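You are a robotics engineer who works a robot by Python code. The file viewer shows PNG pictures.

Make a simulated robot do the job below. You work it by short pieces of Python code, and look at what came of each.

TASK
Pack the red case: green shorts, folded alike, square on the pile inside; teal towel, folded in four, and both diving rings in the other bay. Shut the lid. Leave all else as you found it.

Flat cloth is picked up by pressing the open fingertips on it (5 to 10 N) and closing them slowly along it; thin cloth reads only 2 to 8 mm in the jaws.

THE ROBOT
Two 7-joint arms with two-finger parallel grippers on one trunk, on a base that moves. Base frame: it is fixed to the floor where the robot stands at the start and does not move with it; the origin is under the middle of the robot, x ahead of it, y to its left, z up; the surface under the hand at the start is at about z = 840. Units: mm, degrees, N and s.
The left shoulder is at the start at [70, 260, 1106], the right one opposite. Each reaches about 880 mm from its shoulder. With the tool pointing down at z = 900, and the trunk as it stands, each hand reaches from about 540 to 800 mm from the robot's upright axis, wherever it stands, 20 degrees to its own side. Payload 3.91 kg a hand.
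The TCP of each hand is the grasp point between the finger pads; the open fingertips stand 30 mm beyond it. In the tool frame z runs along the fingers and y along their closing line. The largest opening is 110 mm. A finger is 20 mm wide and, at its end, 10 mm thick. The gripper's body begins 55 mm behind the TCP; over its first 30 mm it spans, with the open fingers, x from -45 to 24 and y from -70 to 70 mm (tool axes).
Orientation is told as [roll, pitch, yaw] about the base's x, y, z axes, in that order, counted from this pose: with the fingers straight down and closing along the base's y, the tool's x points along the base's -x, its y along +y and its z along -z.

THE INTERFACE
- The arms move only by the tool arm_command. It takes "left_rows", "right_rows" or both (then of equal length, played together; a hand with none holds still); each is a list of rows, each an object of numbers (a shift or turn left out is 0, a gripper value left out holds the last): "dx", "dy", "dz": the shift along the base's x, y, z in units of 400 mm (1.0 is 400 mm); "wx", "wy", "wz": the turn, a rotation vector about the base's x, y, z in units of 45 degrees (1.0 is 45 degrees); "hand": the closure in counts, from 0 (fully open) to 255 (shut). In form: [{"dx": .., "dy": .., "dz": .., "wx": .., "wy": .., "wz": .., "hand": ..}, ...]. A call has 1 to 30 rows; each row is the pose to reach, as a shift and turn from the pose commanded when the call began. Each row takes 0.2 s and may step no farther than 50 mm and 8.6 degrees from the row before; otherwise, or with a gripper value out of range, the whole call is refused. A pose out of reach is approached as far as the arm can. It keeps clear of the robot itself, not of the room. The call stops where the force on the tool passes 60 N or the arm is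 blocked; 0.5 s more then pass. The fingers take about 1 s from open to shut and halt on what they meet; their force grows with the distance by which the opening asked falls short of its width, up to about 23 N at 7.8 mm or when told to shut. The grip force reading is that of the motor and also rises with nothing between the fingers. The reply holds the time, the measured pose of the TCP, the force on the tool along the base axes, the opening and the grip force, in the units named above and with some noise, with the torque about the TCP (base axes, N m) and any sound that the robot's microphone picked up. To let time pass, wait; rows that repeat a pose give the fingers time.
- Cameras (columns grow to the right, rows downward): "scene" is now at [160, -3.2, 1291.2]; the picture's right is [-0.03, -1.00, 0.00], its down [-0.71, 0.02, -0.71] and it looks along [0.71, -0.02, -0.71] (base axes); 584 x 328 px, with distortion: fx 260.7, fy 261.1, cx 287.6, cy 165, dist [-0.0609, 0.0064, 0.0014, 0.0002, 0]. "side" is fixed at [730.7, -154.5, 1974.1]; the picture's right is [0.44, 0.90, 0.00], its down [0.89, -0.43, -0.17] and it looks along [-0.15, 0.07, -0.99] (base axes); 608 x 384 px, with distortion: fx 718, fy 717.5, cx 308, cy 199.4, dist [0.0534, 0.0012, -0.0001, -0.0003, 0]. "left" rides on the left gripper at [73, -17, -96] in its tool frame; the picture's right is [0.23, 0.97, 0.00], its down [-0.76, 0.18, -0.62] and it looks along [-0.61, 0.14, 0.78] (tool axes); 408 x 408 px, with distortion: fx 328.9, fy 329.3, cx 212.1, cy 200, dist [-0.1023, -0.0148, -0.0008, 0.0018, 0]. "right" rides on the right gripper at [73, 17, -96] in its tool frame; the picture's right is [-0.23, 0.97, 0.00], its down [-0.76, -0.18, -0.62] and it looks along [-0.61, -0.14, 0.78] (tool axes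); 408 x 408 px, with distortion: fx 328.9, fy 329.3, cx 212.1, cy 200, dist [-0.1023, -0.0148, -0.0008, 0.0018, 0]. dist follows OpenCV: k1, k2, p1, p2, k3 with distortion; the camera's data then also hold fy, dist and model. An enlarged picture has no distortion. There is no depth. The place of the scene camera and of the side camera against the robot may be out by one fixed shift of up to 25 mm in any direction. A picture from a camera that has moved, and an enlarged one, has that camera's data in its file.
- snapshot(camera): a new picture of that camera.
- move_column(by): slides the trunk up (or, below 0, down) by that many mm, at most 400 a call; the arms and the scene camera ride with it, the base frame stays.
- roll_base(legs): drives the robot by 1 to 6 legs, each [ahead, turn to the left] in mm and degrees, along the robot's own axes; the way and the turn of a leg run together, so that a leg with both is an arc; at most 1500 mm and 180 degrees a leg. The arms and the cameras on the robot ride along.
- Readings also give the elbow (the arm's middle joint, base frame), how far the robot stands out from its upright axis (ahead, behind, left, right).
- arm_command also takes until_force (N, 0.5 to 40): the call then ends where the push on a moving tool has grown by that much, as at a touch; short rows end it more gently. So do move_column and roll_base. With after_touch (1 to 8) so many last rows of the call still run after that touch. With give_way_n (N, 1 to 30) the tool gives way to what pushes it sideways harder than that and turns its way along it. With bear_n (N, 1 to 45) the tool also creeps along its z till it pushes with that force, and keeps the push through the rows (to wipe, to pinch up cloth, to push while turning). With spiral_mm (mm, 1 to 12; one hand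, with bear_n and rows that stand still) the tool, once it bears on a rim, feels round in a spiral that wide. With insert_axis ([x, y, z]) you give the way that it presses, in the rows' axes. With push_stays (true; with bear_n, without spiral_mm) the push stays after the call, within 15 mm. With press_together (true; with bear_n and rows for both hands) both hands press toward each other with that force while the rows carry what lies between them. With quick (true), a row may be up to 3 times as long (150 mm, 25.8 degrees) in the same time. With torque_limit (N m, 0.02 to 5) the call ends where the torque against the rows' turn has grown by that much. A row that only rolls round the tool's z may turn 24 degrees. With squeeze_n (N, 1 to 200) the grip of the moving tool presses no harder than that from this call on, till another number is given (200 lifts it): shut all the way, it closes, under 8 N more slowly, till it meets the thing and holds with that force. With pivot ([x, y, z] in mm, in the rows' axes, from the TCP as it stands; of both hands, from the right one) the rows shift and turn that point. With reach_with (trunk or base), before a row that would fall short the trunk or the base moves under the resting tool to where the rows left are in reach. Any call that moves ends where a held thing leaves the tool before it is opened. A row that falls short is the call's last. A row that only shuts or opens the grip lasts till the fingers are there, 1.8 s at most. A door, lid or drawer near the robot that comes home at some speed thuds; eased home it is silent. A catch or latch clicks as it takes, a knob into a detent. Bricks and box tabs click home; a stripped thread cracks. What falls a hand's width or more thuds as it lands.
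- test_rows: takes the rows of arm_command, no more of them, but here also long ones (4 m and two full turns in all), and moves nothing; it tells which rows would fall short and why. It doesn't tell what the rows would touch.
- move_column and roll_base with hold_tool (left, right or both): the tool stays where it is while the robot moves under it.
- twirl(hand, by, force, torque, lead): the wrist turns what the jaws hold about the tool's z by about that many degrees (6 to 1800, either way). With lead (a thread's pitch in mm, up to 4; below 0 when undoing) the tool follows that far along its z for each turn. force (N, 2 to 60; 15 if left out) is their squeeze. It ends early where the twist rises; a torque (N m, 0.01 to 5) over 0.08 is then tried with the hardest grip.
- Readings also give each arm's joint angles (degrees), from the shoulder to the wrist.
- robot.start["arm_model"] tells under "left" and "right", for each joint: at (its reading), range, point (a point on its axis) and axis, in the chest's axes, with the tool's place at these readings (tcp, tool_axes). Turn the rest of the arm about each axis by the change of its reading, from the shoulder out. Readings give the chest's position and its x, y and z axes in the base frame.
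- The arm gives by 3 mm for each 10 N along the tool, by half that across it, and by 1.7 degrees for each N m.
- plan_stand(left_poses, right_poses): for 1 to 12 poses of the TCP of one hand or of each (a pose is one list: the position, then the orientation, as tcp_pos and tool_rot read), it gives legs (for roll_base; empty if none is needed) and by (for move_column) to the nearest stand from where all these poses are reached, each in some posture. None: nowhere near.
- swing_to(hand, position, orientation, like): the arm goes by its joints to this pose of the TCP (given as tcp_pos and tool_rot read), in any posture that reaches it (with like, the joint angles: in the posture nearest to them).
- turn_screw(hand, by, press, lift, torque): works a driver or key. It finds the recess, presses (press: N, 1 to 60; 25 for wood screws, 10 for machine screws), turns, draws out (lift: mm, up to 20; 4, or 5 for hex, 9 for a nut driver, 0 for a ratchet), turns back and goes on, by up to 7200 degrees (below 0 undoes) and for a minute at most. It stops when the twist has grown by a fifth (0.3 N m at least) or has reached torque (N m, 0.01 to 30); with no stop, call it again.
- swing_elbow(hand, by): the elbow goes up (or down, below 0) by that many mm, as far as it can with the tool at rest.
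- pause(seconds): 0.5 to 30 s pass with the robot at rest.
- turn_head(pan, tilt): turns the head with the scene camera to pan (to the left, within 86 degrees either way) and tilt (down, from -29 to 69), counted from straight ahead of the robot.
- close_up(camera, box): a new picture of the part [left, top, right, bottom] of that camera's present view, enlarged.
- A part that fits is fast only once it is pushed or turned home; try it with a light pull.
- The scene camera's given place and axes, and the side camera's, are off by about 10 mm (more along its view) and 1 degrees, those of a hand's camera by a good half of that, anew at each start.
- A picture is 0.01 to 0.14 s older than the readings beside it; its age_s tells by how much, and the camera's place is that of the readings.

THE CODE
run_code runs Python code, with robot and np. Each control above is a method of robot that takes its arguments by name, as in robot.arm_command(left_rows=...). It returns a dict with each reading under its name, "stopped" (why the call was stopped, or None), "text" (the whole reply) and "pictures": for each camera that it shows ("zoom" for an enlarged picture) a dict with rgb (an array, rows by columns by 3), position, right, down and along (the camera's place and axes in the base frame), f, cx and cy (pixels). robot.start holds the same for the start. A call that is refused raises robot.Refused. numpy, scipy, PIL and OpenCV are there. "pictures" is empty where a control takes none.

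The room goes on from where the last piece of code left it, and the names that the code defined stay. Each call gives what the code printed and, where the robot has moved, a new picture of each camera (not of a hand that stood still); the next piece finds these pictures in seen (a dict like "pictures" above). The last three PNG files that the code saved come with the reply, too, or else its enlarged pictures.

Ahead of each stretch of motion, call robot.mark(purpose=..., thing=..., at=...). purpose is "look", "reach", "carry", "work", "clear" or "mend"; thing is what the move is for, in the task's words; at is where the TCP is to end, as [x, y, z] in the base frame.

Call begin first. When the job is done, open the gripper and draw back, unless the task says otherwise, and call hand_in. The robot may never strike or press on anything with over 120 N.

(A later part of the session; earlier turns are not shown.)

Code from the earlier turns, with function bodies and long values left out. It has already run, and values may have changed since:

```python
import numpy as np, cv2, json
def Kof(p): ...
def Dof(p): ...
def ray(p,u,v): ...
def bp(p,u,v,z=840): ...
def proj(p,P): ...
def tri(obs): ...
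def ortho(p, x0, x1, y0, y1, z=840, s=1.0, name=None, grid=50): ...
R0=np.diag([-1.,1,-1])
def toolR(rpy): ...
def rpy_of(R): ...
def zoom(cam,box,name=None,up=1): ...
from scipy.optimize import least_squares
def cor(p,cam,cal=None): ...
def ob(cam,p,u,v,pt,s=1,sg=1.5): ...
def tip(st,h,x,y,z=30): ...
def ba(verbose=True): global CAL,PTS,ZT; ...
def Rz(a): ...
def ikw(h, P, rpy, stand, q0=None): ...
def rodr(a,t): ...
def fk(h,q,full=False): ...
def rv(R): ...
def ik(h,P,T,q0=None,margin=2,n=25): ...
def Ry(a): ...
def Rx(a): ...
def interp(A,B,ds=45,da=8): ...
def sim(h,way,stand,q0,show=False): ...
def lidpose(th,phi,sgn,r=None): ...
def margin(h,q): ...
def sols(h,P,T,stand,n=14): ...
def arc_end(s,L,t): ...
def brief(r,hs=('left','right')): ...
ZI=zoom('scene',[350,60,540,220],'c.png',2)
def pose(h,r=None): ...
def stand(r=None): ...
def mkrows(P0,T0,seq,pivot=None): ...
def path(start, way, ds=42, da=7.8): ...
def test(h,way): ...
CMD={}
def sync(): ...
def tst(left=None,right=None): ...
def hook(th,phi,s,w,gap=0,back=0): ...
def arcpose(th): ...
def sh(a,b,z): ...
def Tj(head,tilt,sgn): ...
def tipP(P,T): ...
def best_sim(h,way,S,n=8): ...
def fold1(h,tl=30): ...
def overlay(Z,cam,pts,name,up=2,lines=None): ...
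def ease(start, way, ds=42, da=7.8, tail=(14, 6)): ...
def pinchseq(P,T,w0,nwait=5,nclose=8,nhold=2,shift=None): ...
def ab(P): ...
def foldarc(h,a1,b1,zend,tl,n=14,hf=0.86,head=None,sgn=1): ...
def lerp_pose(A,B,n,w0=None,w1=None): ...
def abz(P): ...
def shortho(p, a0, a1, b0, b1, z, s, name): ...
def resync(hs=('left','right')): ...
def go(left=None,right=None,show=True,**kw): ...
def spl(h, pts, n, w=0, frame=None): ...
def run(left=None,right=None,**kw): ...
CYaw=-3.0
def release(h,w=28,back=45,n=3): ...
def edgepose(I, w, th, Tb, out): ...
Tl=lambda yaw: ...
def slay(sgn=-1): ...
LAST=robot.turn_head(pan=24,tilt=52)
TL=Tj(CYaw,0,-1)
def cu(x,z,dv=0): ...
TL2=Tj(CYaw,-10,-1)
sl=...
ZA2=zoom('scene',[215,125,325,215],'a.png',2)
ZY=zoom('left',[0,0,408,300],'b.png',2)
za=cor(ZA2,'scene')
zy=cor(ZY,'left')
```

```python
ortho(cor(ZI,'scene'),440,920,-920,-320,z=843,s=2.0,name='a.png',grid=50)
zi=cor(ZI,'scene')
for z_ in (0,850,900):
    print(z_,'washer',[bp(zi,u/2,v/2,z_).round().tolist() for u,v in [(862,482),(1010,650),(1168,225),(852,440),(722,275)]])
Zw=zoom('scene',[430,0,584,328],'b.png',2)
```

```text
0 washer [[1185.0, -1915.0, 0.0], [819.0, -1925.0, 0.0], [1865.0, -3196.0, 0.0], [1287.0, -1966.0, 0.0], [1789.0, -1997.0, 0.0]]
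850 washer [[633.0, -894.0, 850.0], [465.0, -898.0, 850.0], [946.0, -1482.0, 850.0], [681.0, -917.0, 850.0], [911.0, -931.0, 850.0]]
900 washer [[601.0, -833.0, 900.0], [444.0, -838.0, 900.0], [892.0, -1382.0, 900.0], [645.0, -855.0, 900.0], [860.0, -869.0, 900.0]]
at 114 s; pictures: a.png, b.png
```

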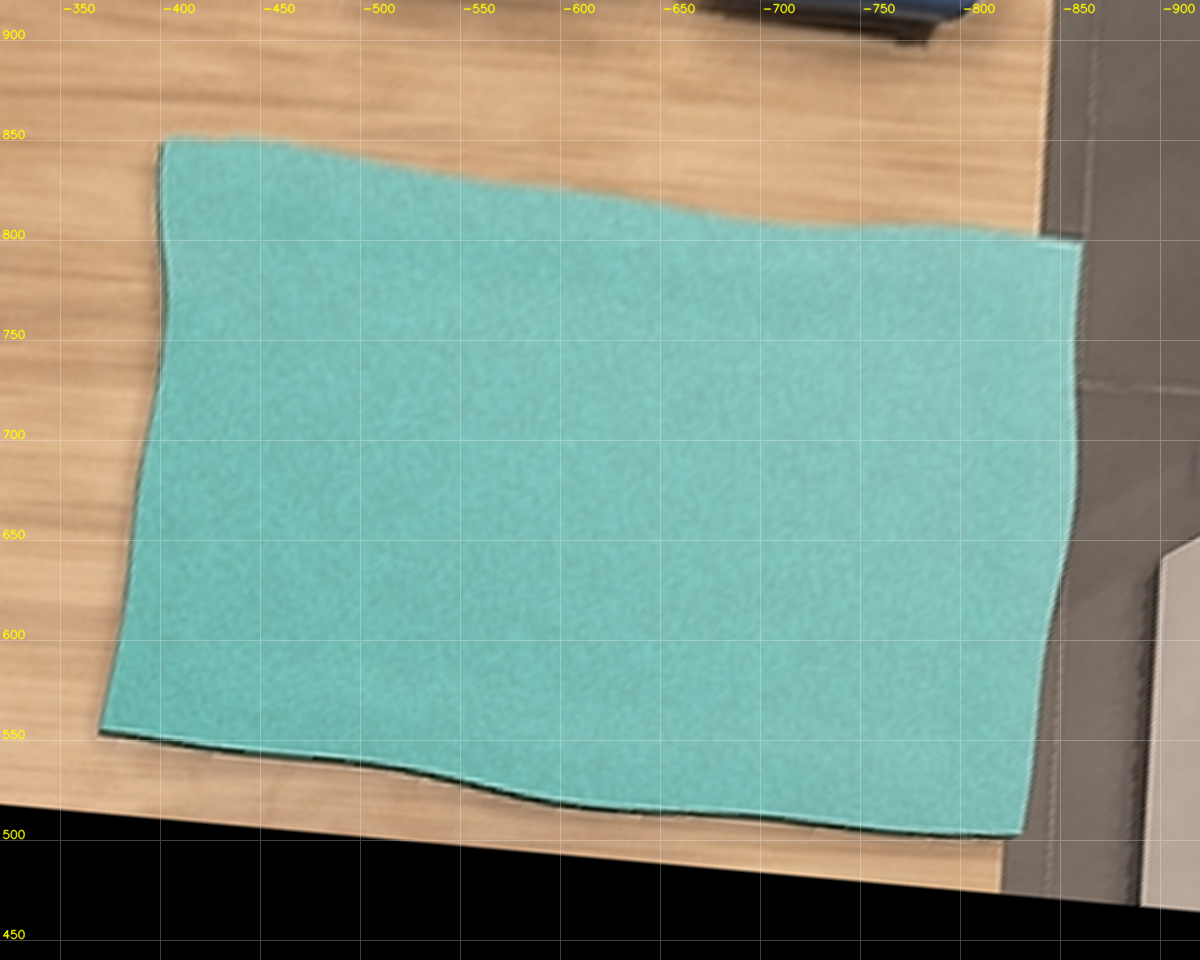

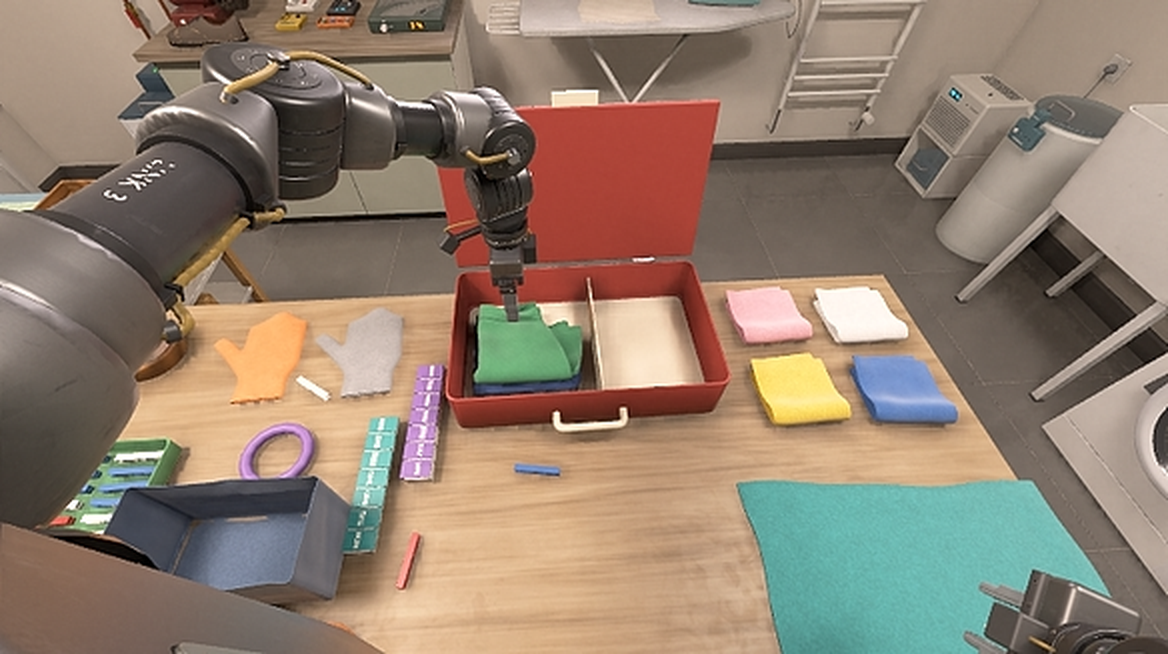

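```python
H1=-6.5;B1=Rz(H1)@np.array([1.,0,0]);A1=Rz(H1)@np.array([0,1.,0]);O1=np.array([648.5,-845,0])
for n,P in dict(NL=(554,-371),FL=(850,-402),FR=(798,-861),NR=(502,-829),gl=(851,-437),gr=(806,-812),nl=(549,-405),nr=(504,-780)).items(): print(n,np.round(ab([P[0],P[1],0])))
def tfold(h,tl=30,sgn=1):
    a=50 if h=='right' else 426;g=108
    T0=Tj(H1,0,sgn);way=[(tipP(sh(a,123,900),T0),T0),(tipP(sh(a,123,843),T0),T0)]
    for f in (0.25,0.5,0.75,1):
        T=Tj(H1,tl*f,sgn);way.append((tipP(sh(a,g*np.cos(np.pi*f),850+0.85*g*np.sin(np.pi*f)),T),T))
    way.append((way[-1][0]-50*T[:,2],T))
    if h=='left':
        Tw=Rz(H1+180)@R0;way+=[(tipP(sh(435,-75,900),Tw),Tw),(tipP(sh(435,-75,843),Tw),Tw),(tipP(sh(380,-60,1100),Rz(30)@Tw),Rz(30)@Tw),(tipP(sh(400,0,1300),Rz(70)@Tw),Rz(70)@Tw)]
    return way
res=[]
for bx in (160,190,220):
  for by in (-480,-530,-580):
    for hd in (-15,-6,3):
        S=(bx,by,hd,1416)
        l=sim('left',tfold('left',30,-1),S,LAST['left_joint angles'])[0];r_=sim('right',tfold('right'),S,[42,-2,-7,38,-19,-79,-62])[0]
        res.append((sum(e for e,_ in l+r_),-min(m for _,m in l+r_),S,l,r_))
res.sort(key=lambda t:t[:2])
for x in res[:8]: print(x)
```

```text
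NL [ 460. -148.]
FL [463. 150.]
FR [  1. 150.]
NR [  -1. -147.]
gl [428. 155.]
gr [ 51. 153.]
nl [ 426. -149.]
nr [  48. -151.]
(0, -13, (190, -580, -6, 1416), [(0, 25), (0, 27), (0, 26), (0, 26), (0, 24), (0, 21), (0, 19), (0, 20), (0, 27), (0, 21), (0, 22)], [(0, 18), (0, 21), (0, 15), (0, 13), (0, 18), (0, 27), (0, 21)])
(0, -10, (220, -580, 3, 1416), [(0, 22), (0, 14), (0, 26), (0, 26), (0, 25), (0, 22), (0, 21), (0, 22), (0, 27), (0, 24), (0, 25)], [(0, 10), (0, 21), (0, 11), (0, 11), (0, 15), (0, 20), (0, 15)])
(0, -6, (220, -580, -6, 1416), [(0, 25), (0, 27), (0, 28), (0, 26), (0, 20), (0, 6), (0, 17), (0, 17), (0, 27), (0, 15), (0, 16)], [(0, 15), (0, 21), (0, 13), (0, 12), (0, 18), (0, 24), (0, 18)])
(0, -3, (220, -580, -15, 1416), [(0, 26), (0, 27), (0, 28), (0, 23), (0, 15), (0, 3), (0, 14), (0, 14), (0, 27), (0, 6), (0, 6)], [(0, 13), (0, 16), (0, 13), (0, 13), (0, 18), (0, 29), (0, 22)])
(1, -2, (160, -580, -6, 1416), [(0, 25), (1, 2), (0, 26), (0, 26), (0, 28), (0, 26), (0, 23), (0, 24), (0, 27), (0, 24), (0, 21)], [(0, 19), (0, 20), (0, 18), (0, 14), (0, 18), (0, 31), (0, 24)])
(1, -2, (190, -580, -15, 1416), [(0, 26), (0, 27), (0, 29), (0, 27), (0, 18), (0, 5), (0, 16), (1, 2), (0, 27), (0, 12), (0, 12)], [(0, 13), (0, 11), (0, 14), (0, 15), (0, 19), (0, 32), (0, 25)])
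(3, -2, (190, -480, -6, 1416), [(0, 18), (3, 2), (0, 21), (0, 25), (0, 19), (0, 18), (0, 2), (0, 13), (0, 27), (0, 25), (0, 26)], [(0, 20), (0, 28), (0, 15), (0, 13), (0, 19), (0, 25), (0, 19)])
(10, -2, (220, -480, -6, 1416), [(0, 24), (0, 18), (0, 26), (0, 24), (0, 16), (0, 8), (10, 2), (0, 4), (0, 27), (0, 24), (0, 26)], [(0, 15), (0, 27), (0, 13), (0, 12), (0, 19), (0, 21), (0, 17)])
at 114 s; pictures: none, as the robot has not moved
```

```python
def edge_x(y): return 474.6+(y+569.3)*0.0604
def route_check(s,legs):
    s=tuple(s[:3]);mc=1e9;ml=1e9
    for L_,t in legs:
        for k in range(1,21):
            p=arc_end(s,L_*k/20,t*k/20);R=Rz(p[2])[:2,:2]
            for c in [(-55,112),(-55,-112),(-230,112),(-230,-112)]:
                q=np.array(p[:2])+R@np.array(c);mc=min(mc,edge_x(q[1])-q[0])
            for lg in [(489,-762),(486,-802),(583,698)]: ml=min(ml,np.hypot(p[0]-lg[0],p[1]-lg[1])-280)
        s=arc_end(s,L_,t)
    return np.round(s,1),round(mc),round(ml)
def solve_route(s,goal,first,d2,d4,t0):
    def legs(x): return first+[[d2,x[0]],[x[1],0],[d4,goal[2]-s[2]-sum(l[1] for l in first)-x[0]]]
    def f(x):
        p=tuple(s[:3])
        for L_,t in legs(x): p=arc_end(p,L_,t)
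        return np.array(p[:2])-goal[:2]
    x=least_squares(f,[t0,400]).x
    return [[round(float(a),1),round(float(b),1)] for a,b in legs(x)]
S=stand();G=(190,-570,-6)
for d1,d2,d4 in [(-200,0,0),(-260,80,80),(-320,150,120)]:
    lg=solve_route(S,np.array(G),[[d1,0]],d2,d4,-70);print(lg,route_check(S,lg))
def to_now(P,T,G,S):
    R=Rz(S[2]-G[2]);return R@(np.array(P)-[G[0],G[1],0])+[S[0],S[1],0],R@T
pl=to_now(tipP(sh(426,110,1010),Tj(H1,0,-1)),Tj(H1,0,-1),G,S);pr=to_now(tipP(sh(50,110,990),Tj(H1,20,1)),Tj(H1,20,1),G,S)
print(pl[0],pr[0])
sl=path(CMD['left'],[(CMD['left'][0]+[-15,-10,30],CMD['left'][1],60),(*pl,36)],ds=35);sr=path(CMD['right'],[(*pr,36)],ds=40)
print(tst(left=sl,right=sr))
```

```text
[[-200.0, 0.0], [0.0, -68.9], [622.9, 0.0], [0.0, 93.7]] (array([ 190.3, -570.1,   -6. ]), 45, 75)
[[-260.0, 0.0], [80.0, -72.6], [532.6, 0.0], [80.0, 97.4]] (array([ 190.3, -570. ,   -6. ]), 48, 75)
[[-320.0, 0.0], [150.0, -73.4], [473.7, 0.0], [120.0, 98.2]] (array([ 190.1, -570. ,   -6. ]), 50, 75)
[1083.12170735 -193.27953496 1040.        ] [ 879.13099133 -509.30021115 1018.19077862]
every row is in reach
at 114 s; pictures: scene, side
```

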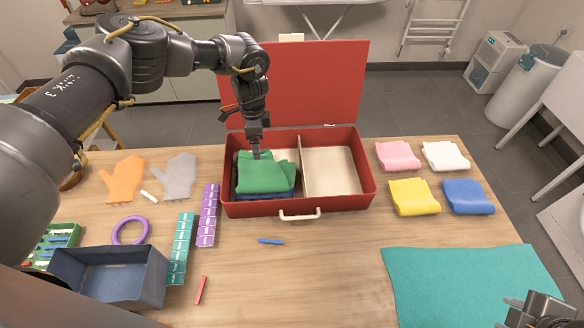

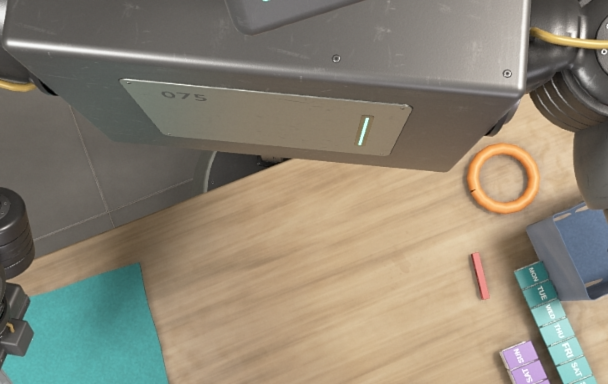

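```python
robot.mark(purpose='reach',thing='teal towel',at=sh(426,128,873).round().tolist())
r=run(left=sl,right=sr)
ZB1=zoom('scene',[215,125,385,225],'a.png',2)
ZB2=zoom('left',[0,0,408,300],'b.png',2)
LAST=robot.turn_head(pan=-65,tilt=45)
```

```text
t=116.5 stopped=None base=[468.0, -58.5, -30.7] chestz=1416.4
 left p=[1083.2, -192.7, 1039.6] r=[0.1, -0.2, -121.4] F=[-0.1, 0.2, 0.0] M=[-0.04, -0.02, 0.01] open=35.7 gf=0.2 q=[87, 18, -111, 72, -68, 4, 54]
 right p=[879.4, -508.8, 1018.6] r=[-19.9, 0.0, 58.8] F=[0.8, 0.4, 0.0] M=[-0.07, 0.1, -0.04] open=35.3 gf=0.0 q=[29, 5, -35, 92, 56, -101, -111]
 left joints allow a turn about the tool's z of: [240.0, -120.0] | right joints allow a turn about the tool's z of: [60.0, -140.0]
at 119 s; pictures: scene, right, left, side, a.png, b.png
```

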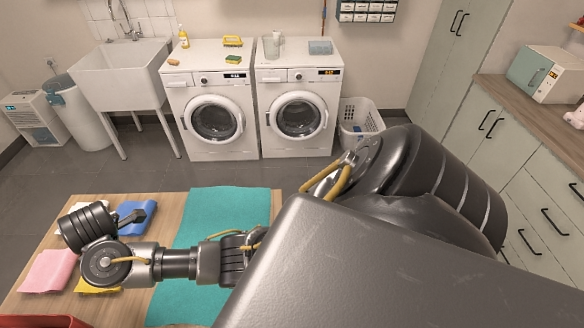

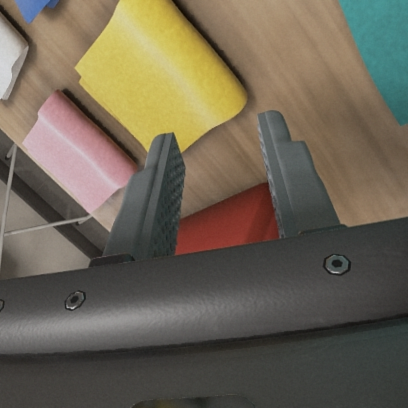

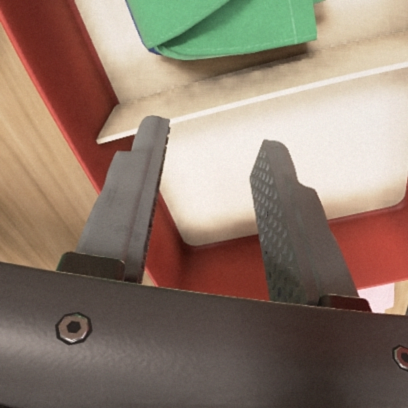

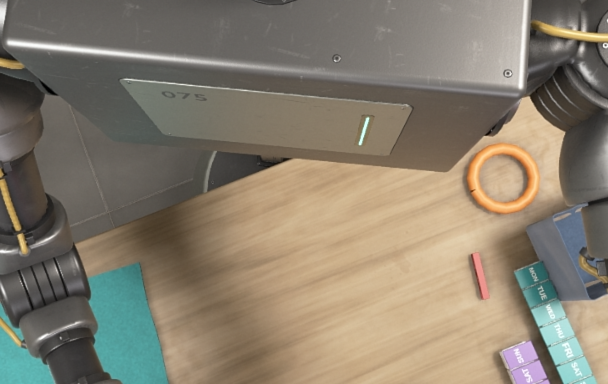

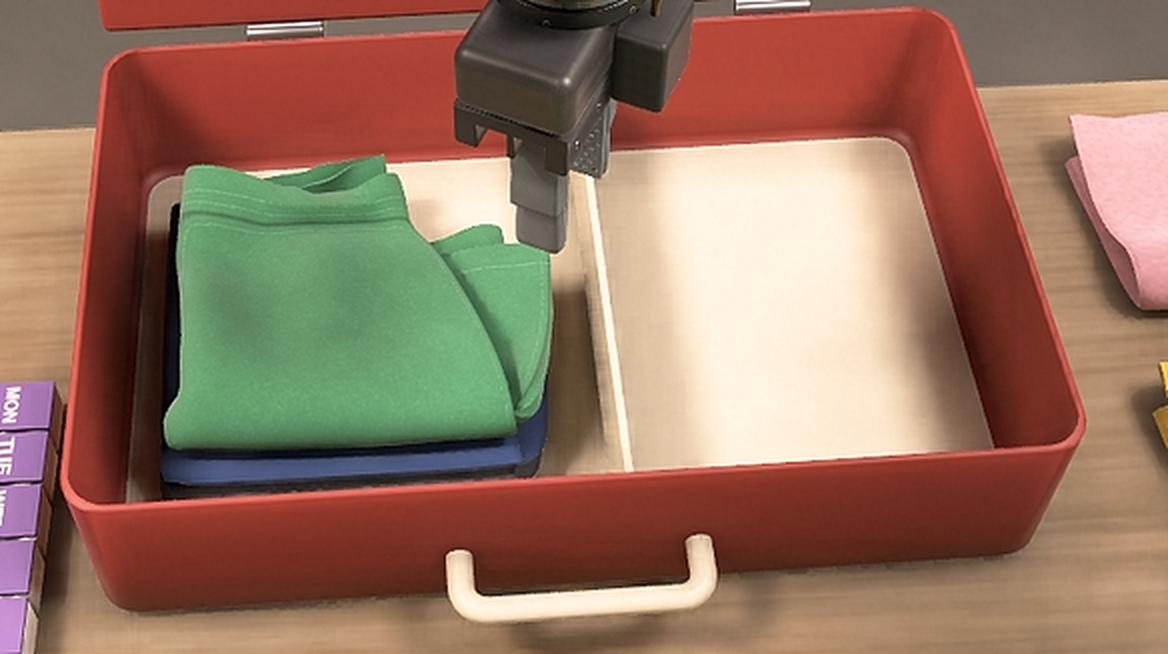

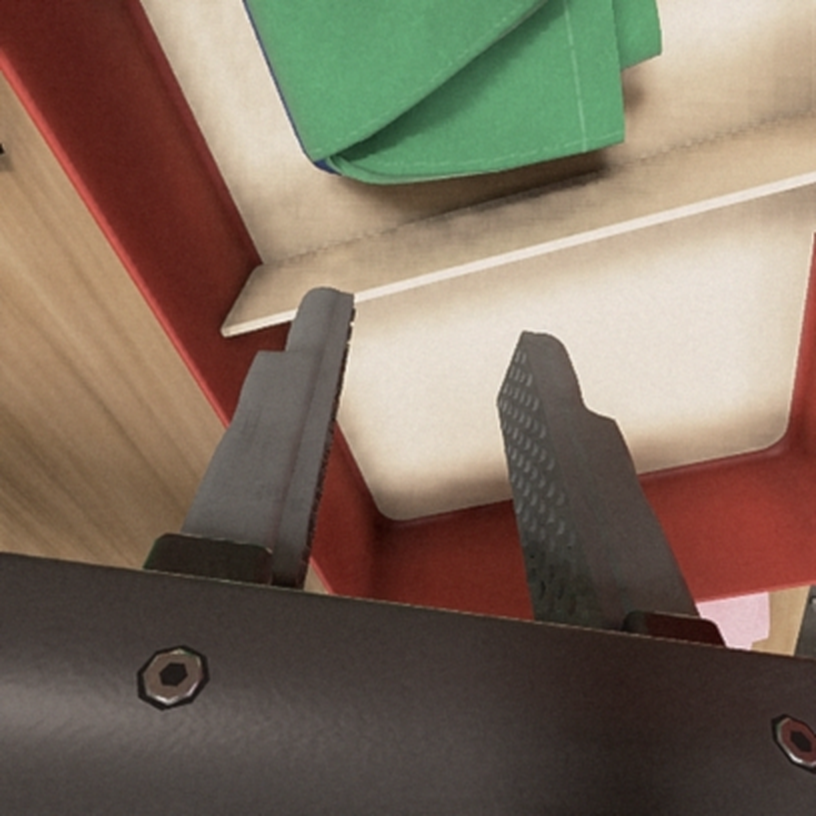

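```python
p=cor(seen['scene'],'scene')
cab=[bp(p,405,112,0),bp(p,470,74,900),bp(p,583,158,900),bp(p,345,152,0),bp(p,200,162,0)]
print([c.round().tolist() for c in cab],LAST['stands out'])
xb=max(cab[1][0],cab[2][0])
if xb<-520:
    lg=solve_route(stand(),np.array(G),[[-235,0]],50,50,-70);print(lg,route_check(stand(),lg))
    LAST=robot.roll_base(legs=lg)
    LAST=robot.turn_head(pan=0,tilt=58);brief(LAST);resync()
```

```text
[[-1012.0, -2465.0, 0.0], [-733.0, -1545.0, 900.0], [-780.0, -807.0, 900.0], [-185.0, -1893.0, 0.0], [1108.0, -1898.0, 0.0]] [650.0, 280.0, 430.0, 350.0]
[[-235.0, 0.0], [50.0, -71.4], [566.1, 0.0], [50.0, 96.2]] (array([ 190.4, -570. ,   -6. ]), 46, 75)
t=132.5 stopped=None base=[171.5, -558.3, -8.8] chestz=1416.4
 left p=[794.5, -451.3, 1039.5] r=[0.0, -0.2, -99.3] F=[-0.1, 0.3, 0.0] M=[-0.05, -0.02, -0.02] open=35.7 gf=0.0 q=[87, 18, -111, 71, -69, 4, 54]
 right p=[724.6, -820.4, 1018.2] r=[-19.9, -0.1, 80.9] F=[0.7, 0.8, -0.2] M=[-0.1, 0.08, -0.05] open=35.3 gf=0.0 q=[29, 5, -34, 92, 55, -101, -111]
at 132 s; pictures: scene, right, left, side
```

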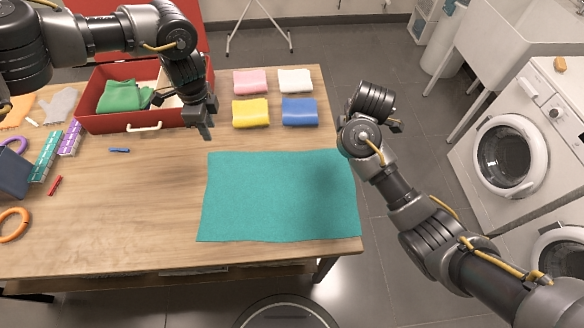

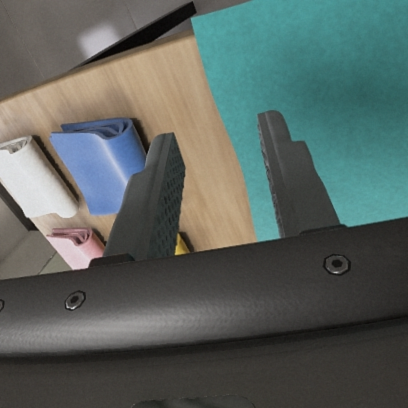

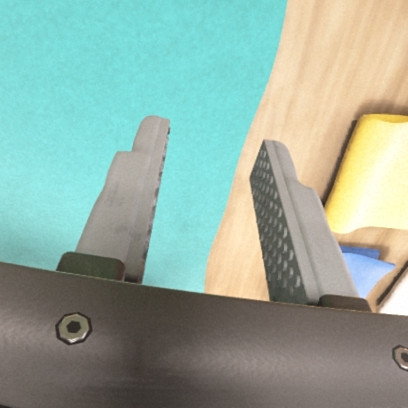

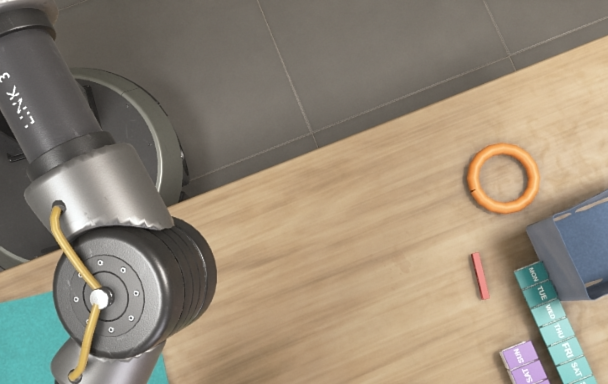

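```python
ZC1=zoom('scene',[180,135,380,255])
shortho(cor(ZC1,'scene'),-40,500,-190,190,843,2.2,'a.png')
shortho(cor(seen['right'],'right'),-40,160,60,220,843,4,'b.png')
shortho(cor(seen['left'],'left'),300,520,60,220,843,4,'c.png')
```

```text
at 132 s; pictures: a.png, b.png, c.png
```

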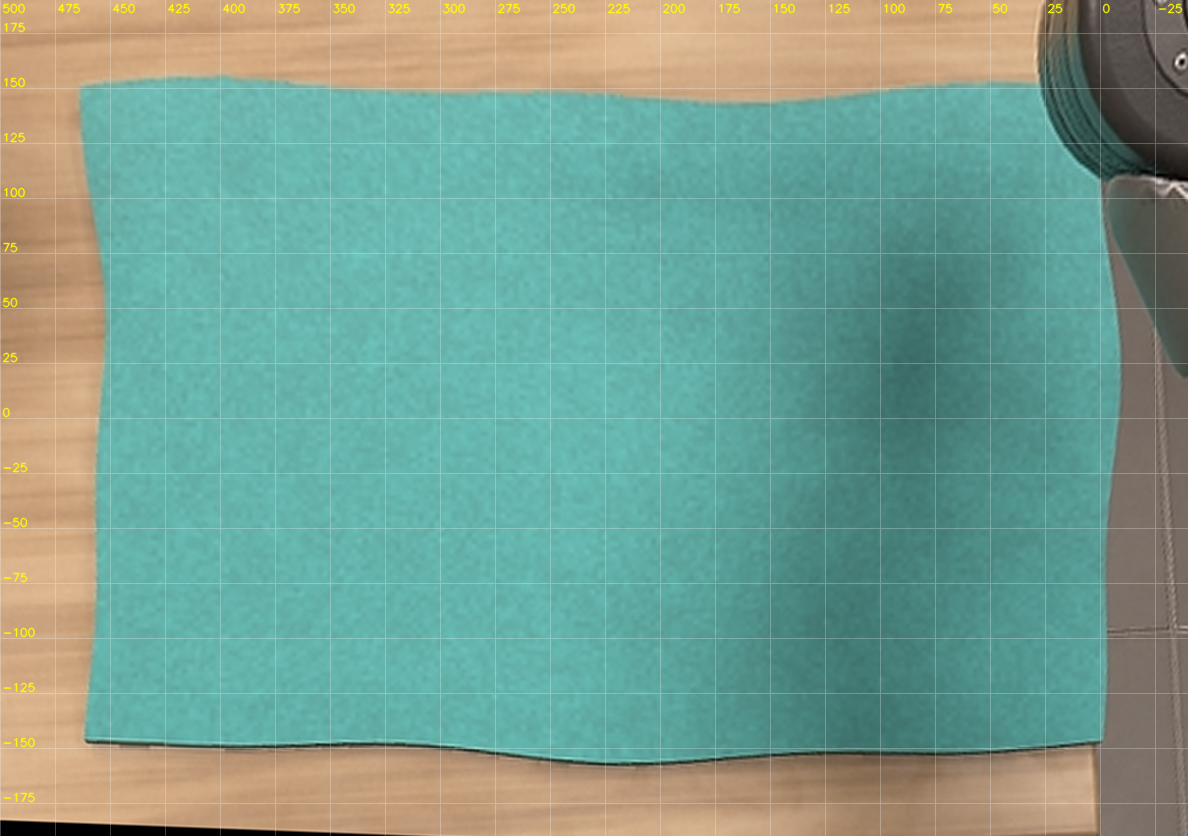

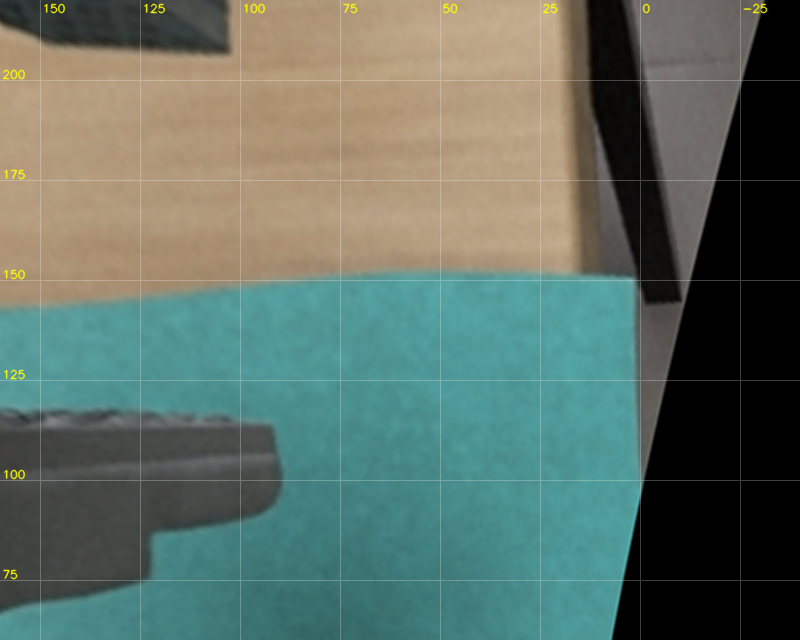

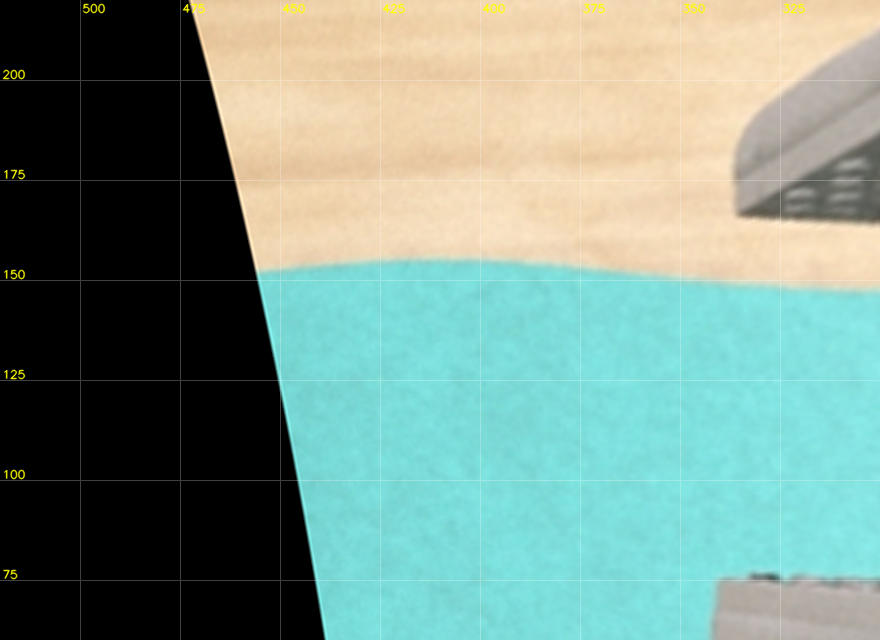

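```python
TLf=Tj(H1,0,-1);TRf=Tj(H1,0,1)
gl=tipP(sh(420,127.5,849),TLf);gr=tipP(sh(45,125,849),TRf)
sl=ease(CMD['left'],[(gl+[0,0,40],TLf,36),(gl,TLf,36)],ds=32)
sr=ease(CMD['right'],[(gr+[0,0,40],TRf,36),(gr,TRf,36)],ds=30)
print(tst(left=sl+[w+(0,) for w in tfold('left',30,-1)[2:7]],right=sr+[w+(0,) for w in tfold('right')[2:7]]))
robot.mark(purpose='reach',thing='far edge of the teal towel',at=(gl-[0,0,6]).round().tolist())
r=run(left=sl,right=sr,show=False)
if r: r=go(left=pinchseq(gl-[0,0,5],TLf,36,5,7,3,shift=-15*B1),right=pinchseq(gr-[0,0,5],TRf,36,5,7,3,shift=-15*B1),bear_n=7)
ZY=zoom('left',[110,30,330,250],'b.png',2)
ZZ=zoom('right',[110,30,330,250],'c.png',2)
ZC2=zoom('scene',[180,120,380,255],'a.png',2)
```

```text
every row is in reach
t=138.4 stopped=None base=[171.5, -558.3, -8.8] chestz=1416.4
 left p=[809.0, -441.3, 874.9] r=[0.2, -0.1, -96.4] F=[1.6, 0.0, 6.5] M=[-0.07, -0.06, 0.0] open=0.0 gf=18.7 q=[68, 6, -116, 34, -56, 10, 38]
 right p=[764.8, -813.4, 874.0] r=[-0.3, 0.0, 83.3] F=[2.7, -0.4, 7.3] M=[-0.06, 0.04, 0.01] open=0.0 gf=18.4 q=[41, -12, -3, 37, 30, -76, -112]
 left joints allow a turn about the tool's z of: [230.0, -360.0] | right joints allow a turn about the tool's z of: [310.0, -150.0]
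at 138 s; pictures: scene, right, left, side, b.png, c.png, a.png
```

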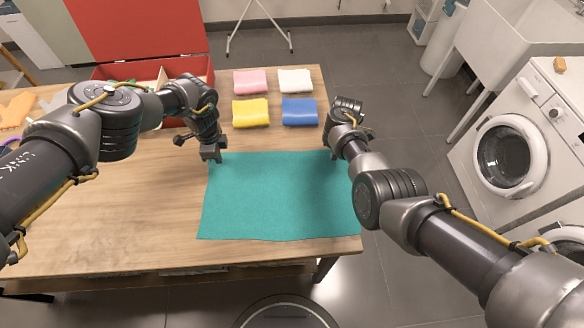

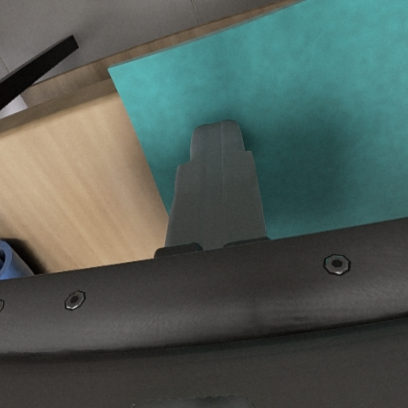

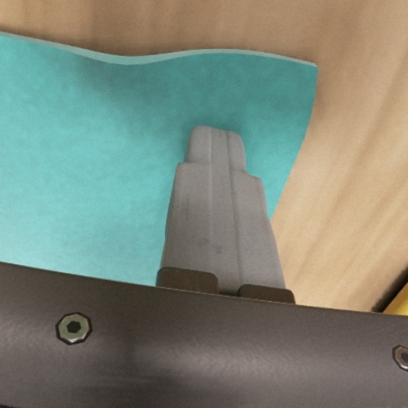

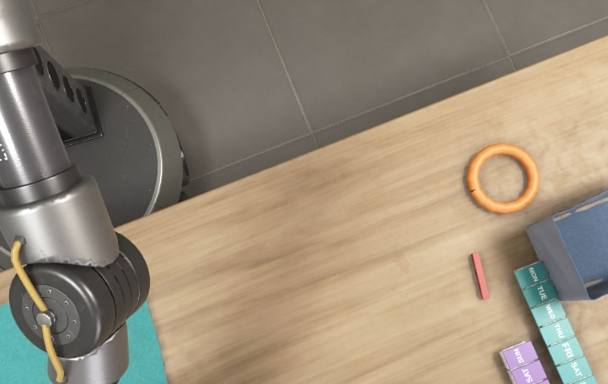

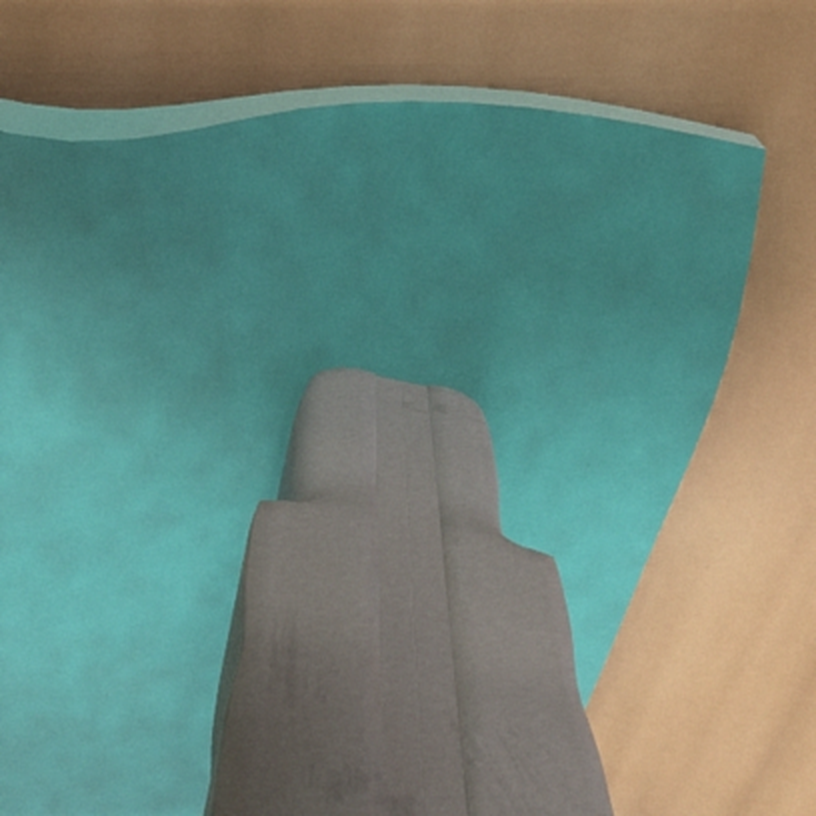

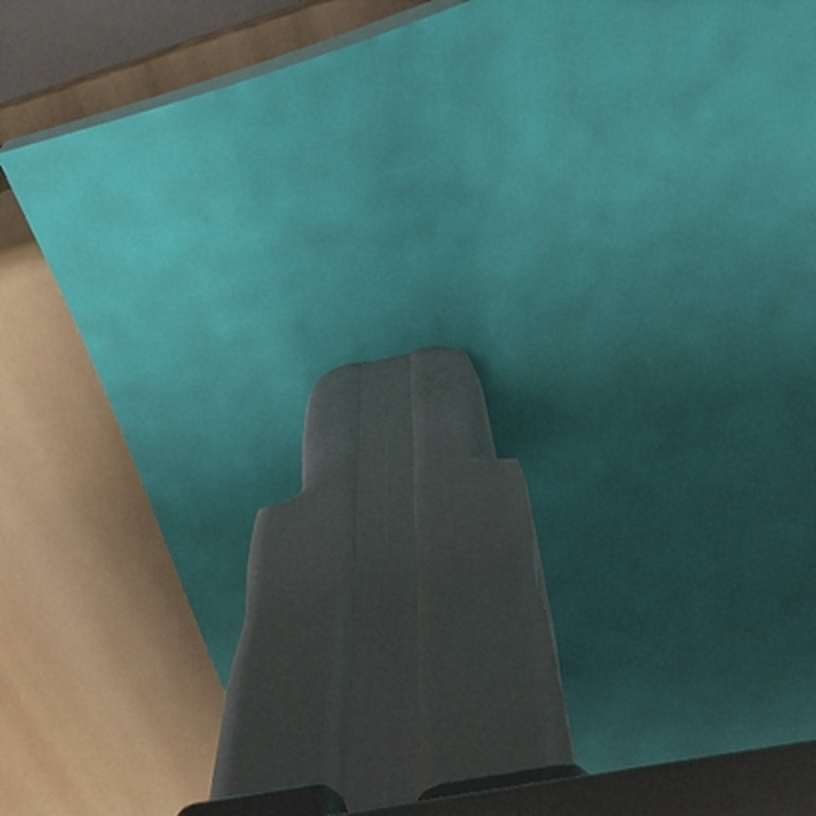

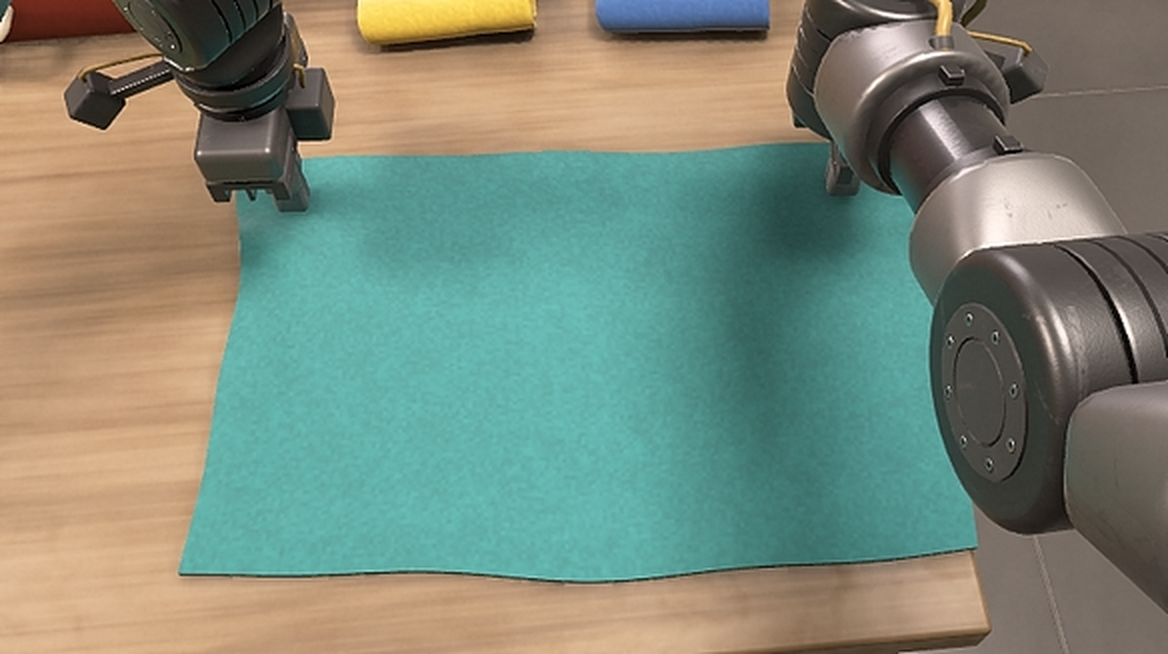

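```python
zy=cor(ZY,'left');zz=cor(ZZ,'right')
print([abz(bp(zy,u/2,v/2,844.5)) for u,v in [(764,150),(720,390),(660,530),(590,700)]])
print([abz(bp(zz,u/2,v/2,844.5)) for u,v in [(2,155),(100,365),(160,520),(222,680)]])
zc=cor(ZC2,'scene');print([abz(bp(zc,u/2,v/2,844)) for u,v in [(180,572),(975,546),(330,157),(800,143),(240,573),(905,556)]])
```

```text
[[461.7, 142.3, 844.5], [437.3, 148.5, 844.5], [418.7, 149.0, 844.5], [391.2, 150.1, 844.5]]
[[3.1, 145.5, 844.5], [28.3, 144.5, 844.5], [50.9, 145.3, 844.5], [79.4, 146.3, 844.5]]
[[460.2, -139.9, 844.0], [0.6, -142.2, 844.0], [398.9, 147.9, 844.0], [69.9, 147.0, 844.0], [425.5, -141.8, 844.0], [42.1, -146.5, 844.0]]
at 138 s; pictures: none, as the robot has not moved
```

```python
def up(h,dz,w): return (CMD[h][0]+[0,0,dz],CMD[h][1],w)
el=edgepose(sh(420,97,855),60,2.4,TLf,B1);er=edgepose(sh(45,95,855),60,2.4,TRf,B1)
sl=[up('left',7,0),up('left',12,0)];sr=[up('right',7,0),up('right',12,0)]
sl+=lerp_pose(sl[-1],el,4,0,60)+[el];sr+=lerp_pose(sr[-1],er,4,0,60)+[er]
robot.mark(purpose='mend',thing='far edge of the teal towel',at=el[0].round().tolist())
r=run(left=sl,right=sr)
shortho(cor(seen['right'],'right'),-20,110,70,180,844.5,5,'b.png')
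shortho(cor(seen['left'],'left'),360,490,70,180,844.5,5,'c.png')
```

```text
t=140.2 stopped=None base=[171.5, -558.3, -8.8] chestz=1416.6
 left p=[822.3, -441.3, 882.1] r=[-2.6, -0.1, -96.4] F=[-0.3, 0.3, -0.1] M=[-0.05, -0.05, -0.01] open=59.8 gf=0.0 q=[67, -3, -134, 14, -54, 32, 39]
 right p=[776.3, -814.4, 881.6] r=[2.5, -0.1, 83.7] F=[0.5, 0.3, -0.3] M=[-0.03, 0.07, 0.0] open=59.8 gf=0.1 q=[47, -11, -1, 27, 26, -76, -108]
 left joints allow a turn about the tool's z of: [230.0, -130.0] | right joints allow a turn about the tool's z of: [290.0, -120.0]
at 140 s; pictures: scene, right, left, side, b.png, c.png
```

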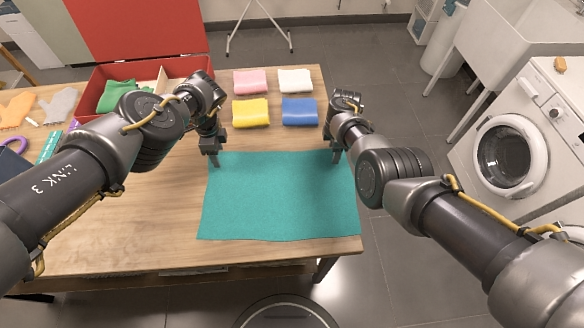

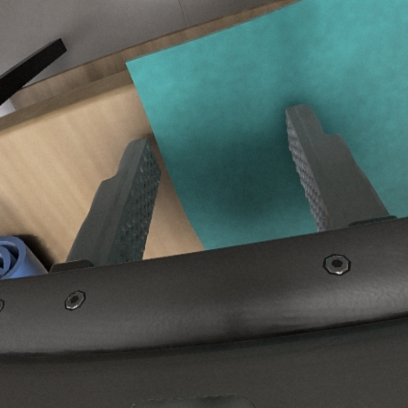

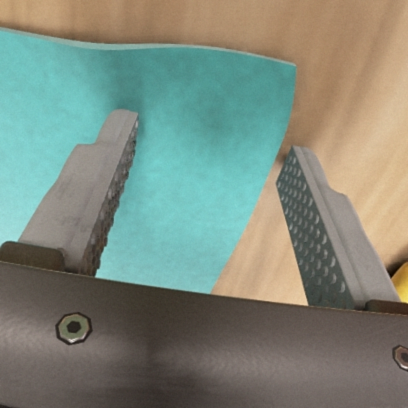

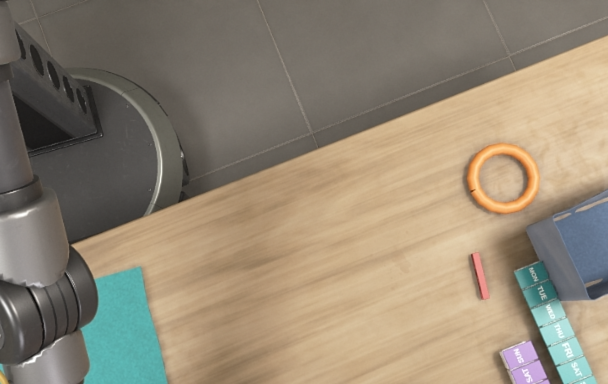

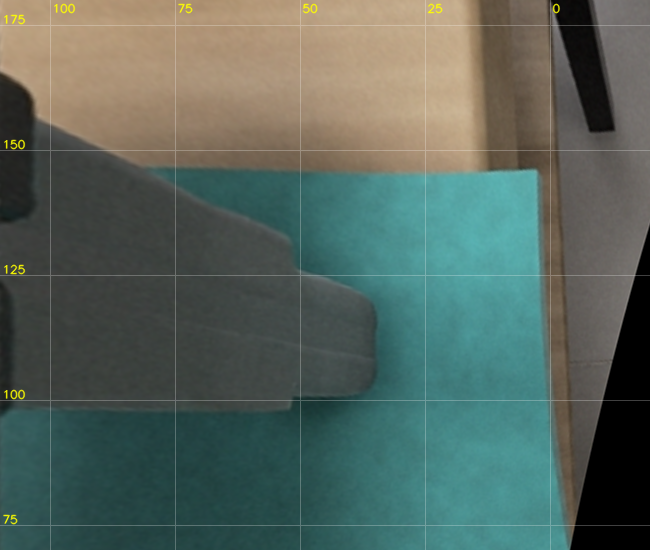

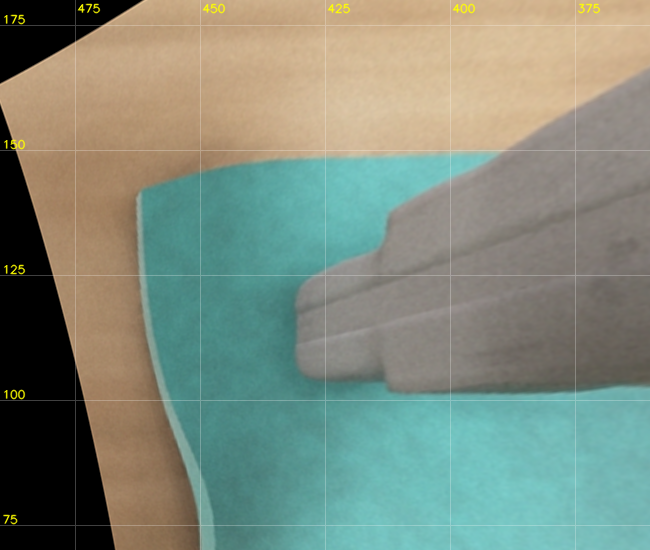

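```python
zl=cor(seen['left'],'left');zr=cor(seen['right'],'right')
EL=[abz(bp(zl,u,v,844.5)) for u,v in [(296,63),(288,130),(276,160),(245,228),(213,291)]];ER=[abz(bp(zr,u,v,844.5)) for u,v in [(126,61),(150,127),(170,178),(203,247)]]
print(EL,ER)
bl=np.interp(420,[e[0] for e in EL][::-1],[e[1] for e in EL][::-1]);br=np.interp(45,[e[0] for e in ER],[e[1] for e in ER]);print(bl,br)
def edgeseq(I,w0,t,Tb,out,nwait=6,ws=None,cap=9,wend=8):
    th=lambda w:min(cap,np.degrees(np.arcsin(t/(w+4))))
    ws=np.linspace(w0,wend,10)[1:] if ws is None else ws
    s=[edgepose(I,w0,th(w0),Tb,out)]*nwait+[edgepose(I,w,th(w),Tb,out) for w in ws]
    return s+[(s[-1][0],s[-1][1],0)]*3
sl=edgeseq(sh(420,bl+3.5-60,846),60,2.4,TLf,B1,7);sr=edgeseq(sh(45,br+3.5-60,846),60,2.4,TRf,B1,7)
print(tst(left=sl,right=sr))
robot.mark(purpose='mend',thing='far edge of the teal towel',at=sl[-1][0].round().tolist())
r=run(left=sl,right=sr,bear_n=10)
ZY=zoom('left',[90,20,330,260],'b.png',2)
ZZ=zoom('right',[90,20,330,260],'c.png',2)
ZC2=zoom('scene',[180,120,380,255],'a.png',2)
```

```text
[[461.3, 147.7, 844.5], [435.4, 154.4, 844.5], [420.7, 154.5, 844.5], [379.0, 153.2, 844.5], [323.6, 149.8, 844.5]] [[3.9, 149.9, 844.5], [34.0, 150.2, 844.5], [62.9, 149.9, 844.5], [115.5, 146.1, 844.5]]
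154.47817745803357 150.08581314878893
every row is in reach
t=143.8 stopped=None base=[171.6, -558.3, -8.8] chestz=1416.6
 left p=[804.1, -440.4, 873.0] r=[-7.6, -0.2, -96.4] F=[1.6, 1.0, 8.3] M=[0.02, 0.03, -0.02] open=10.5 gf=7.4 q=[66, -4, -147, 17, -48, 43, 49]
 right p=[758.6, -811.7, 872.0] r=[8.7, 0.3, 83.6] F=[4.6, -0.8, 9.9] M=[-0.05, -0.02, -0.01] open=10.5 gf=6.9 q=[51, -11, -1, 15, 20, -75, -102]
 left hand out of reach, approached as far as the arm can: row 16 (row 16: joint 3 at its end (1 is at the shoulder); short by 2.0 mm and 1.0 degrees) | left joints allow a turn about the tool's z of: [0.0, 0.0] | right joints allow a turn about the tool's z of: [270.0, -110.0]
at 144 s; pictures: scene, right, left, side, b.png, c.png, a.png
```

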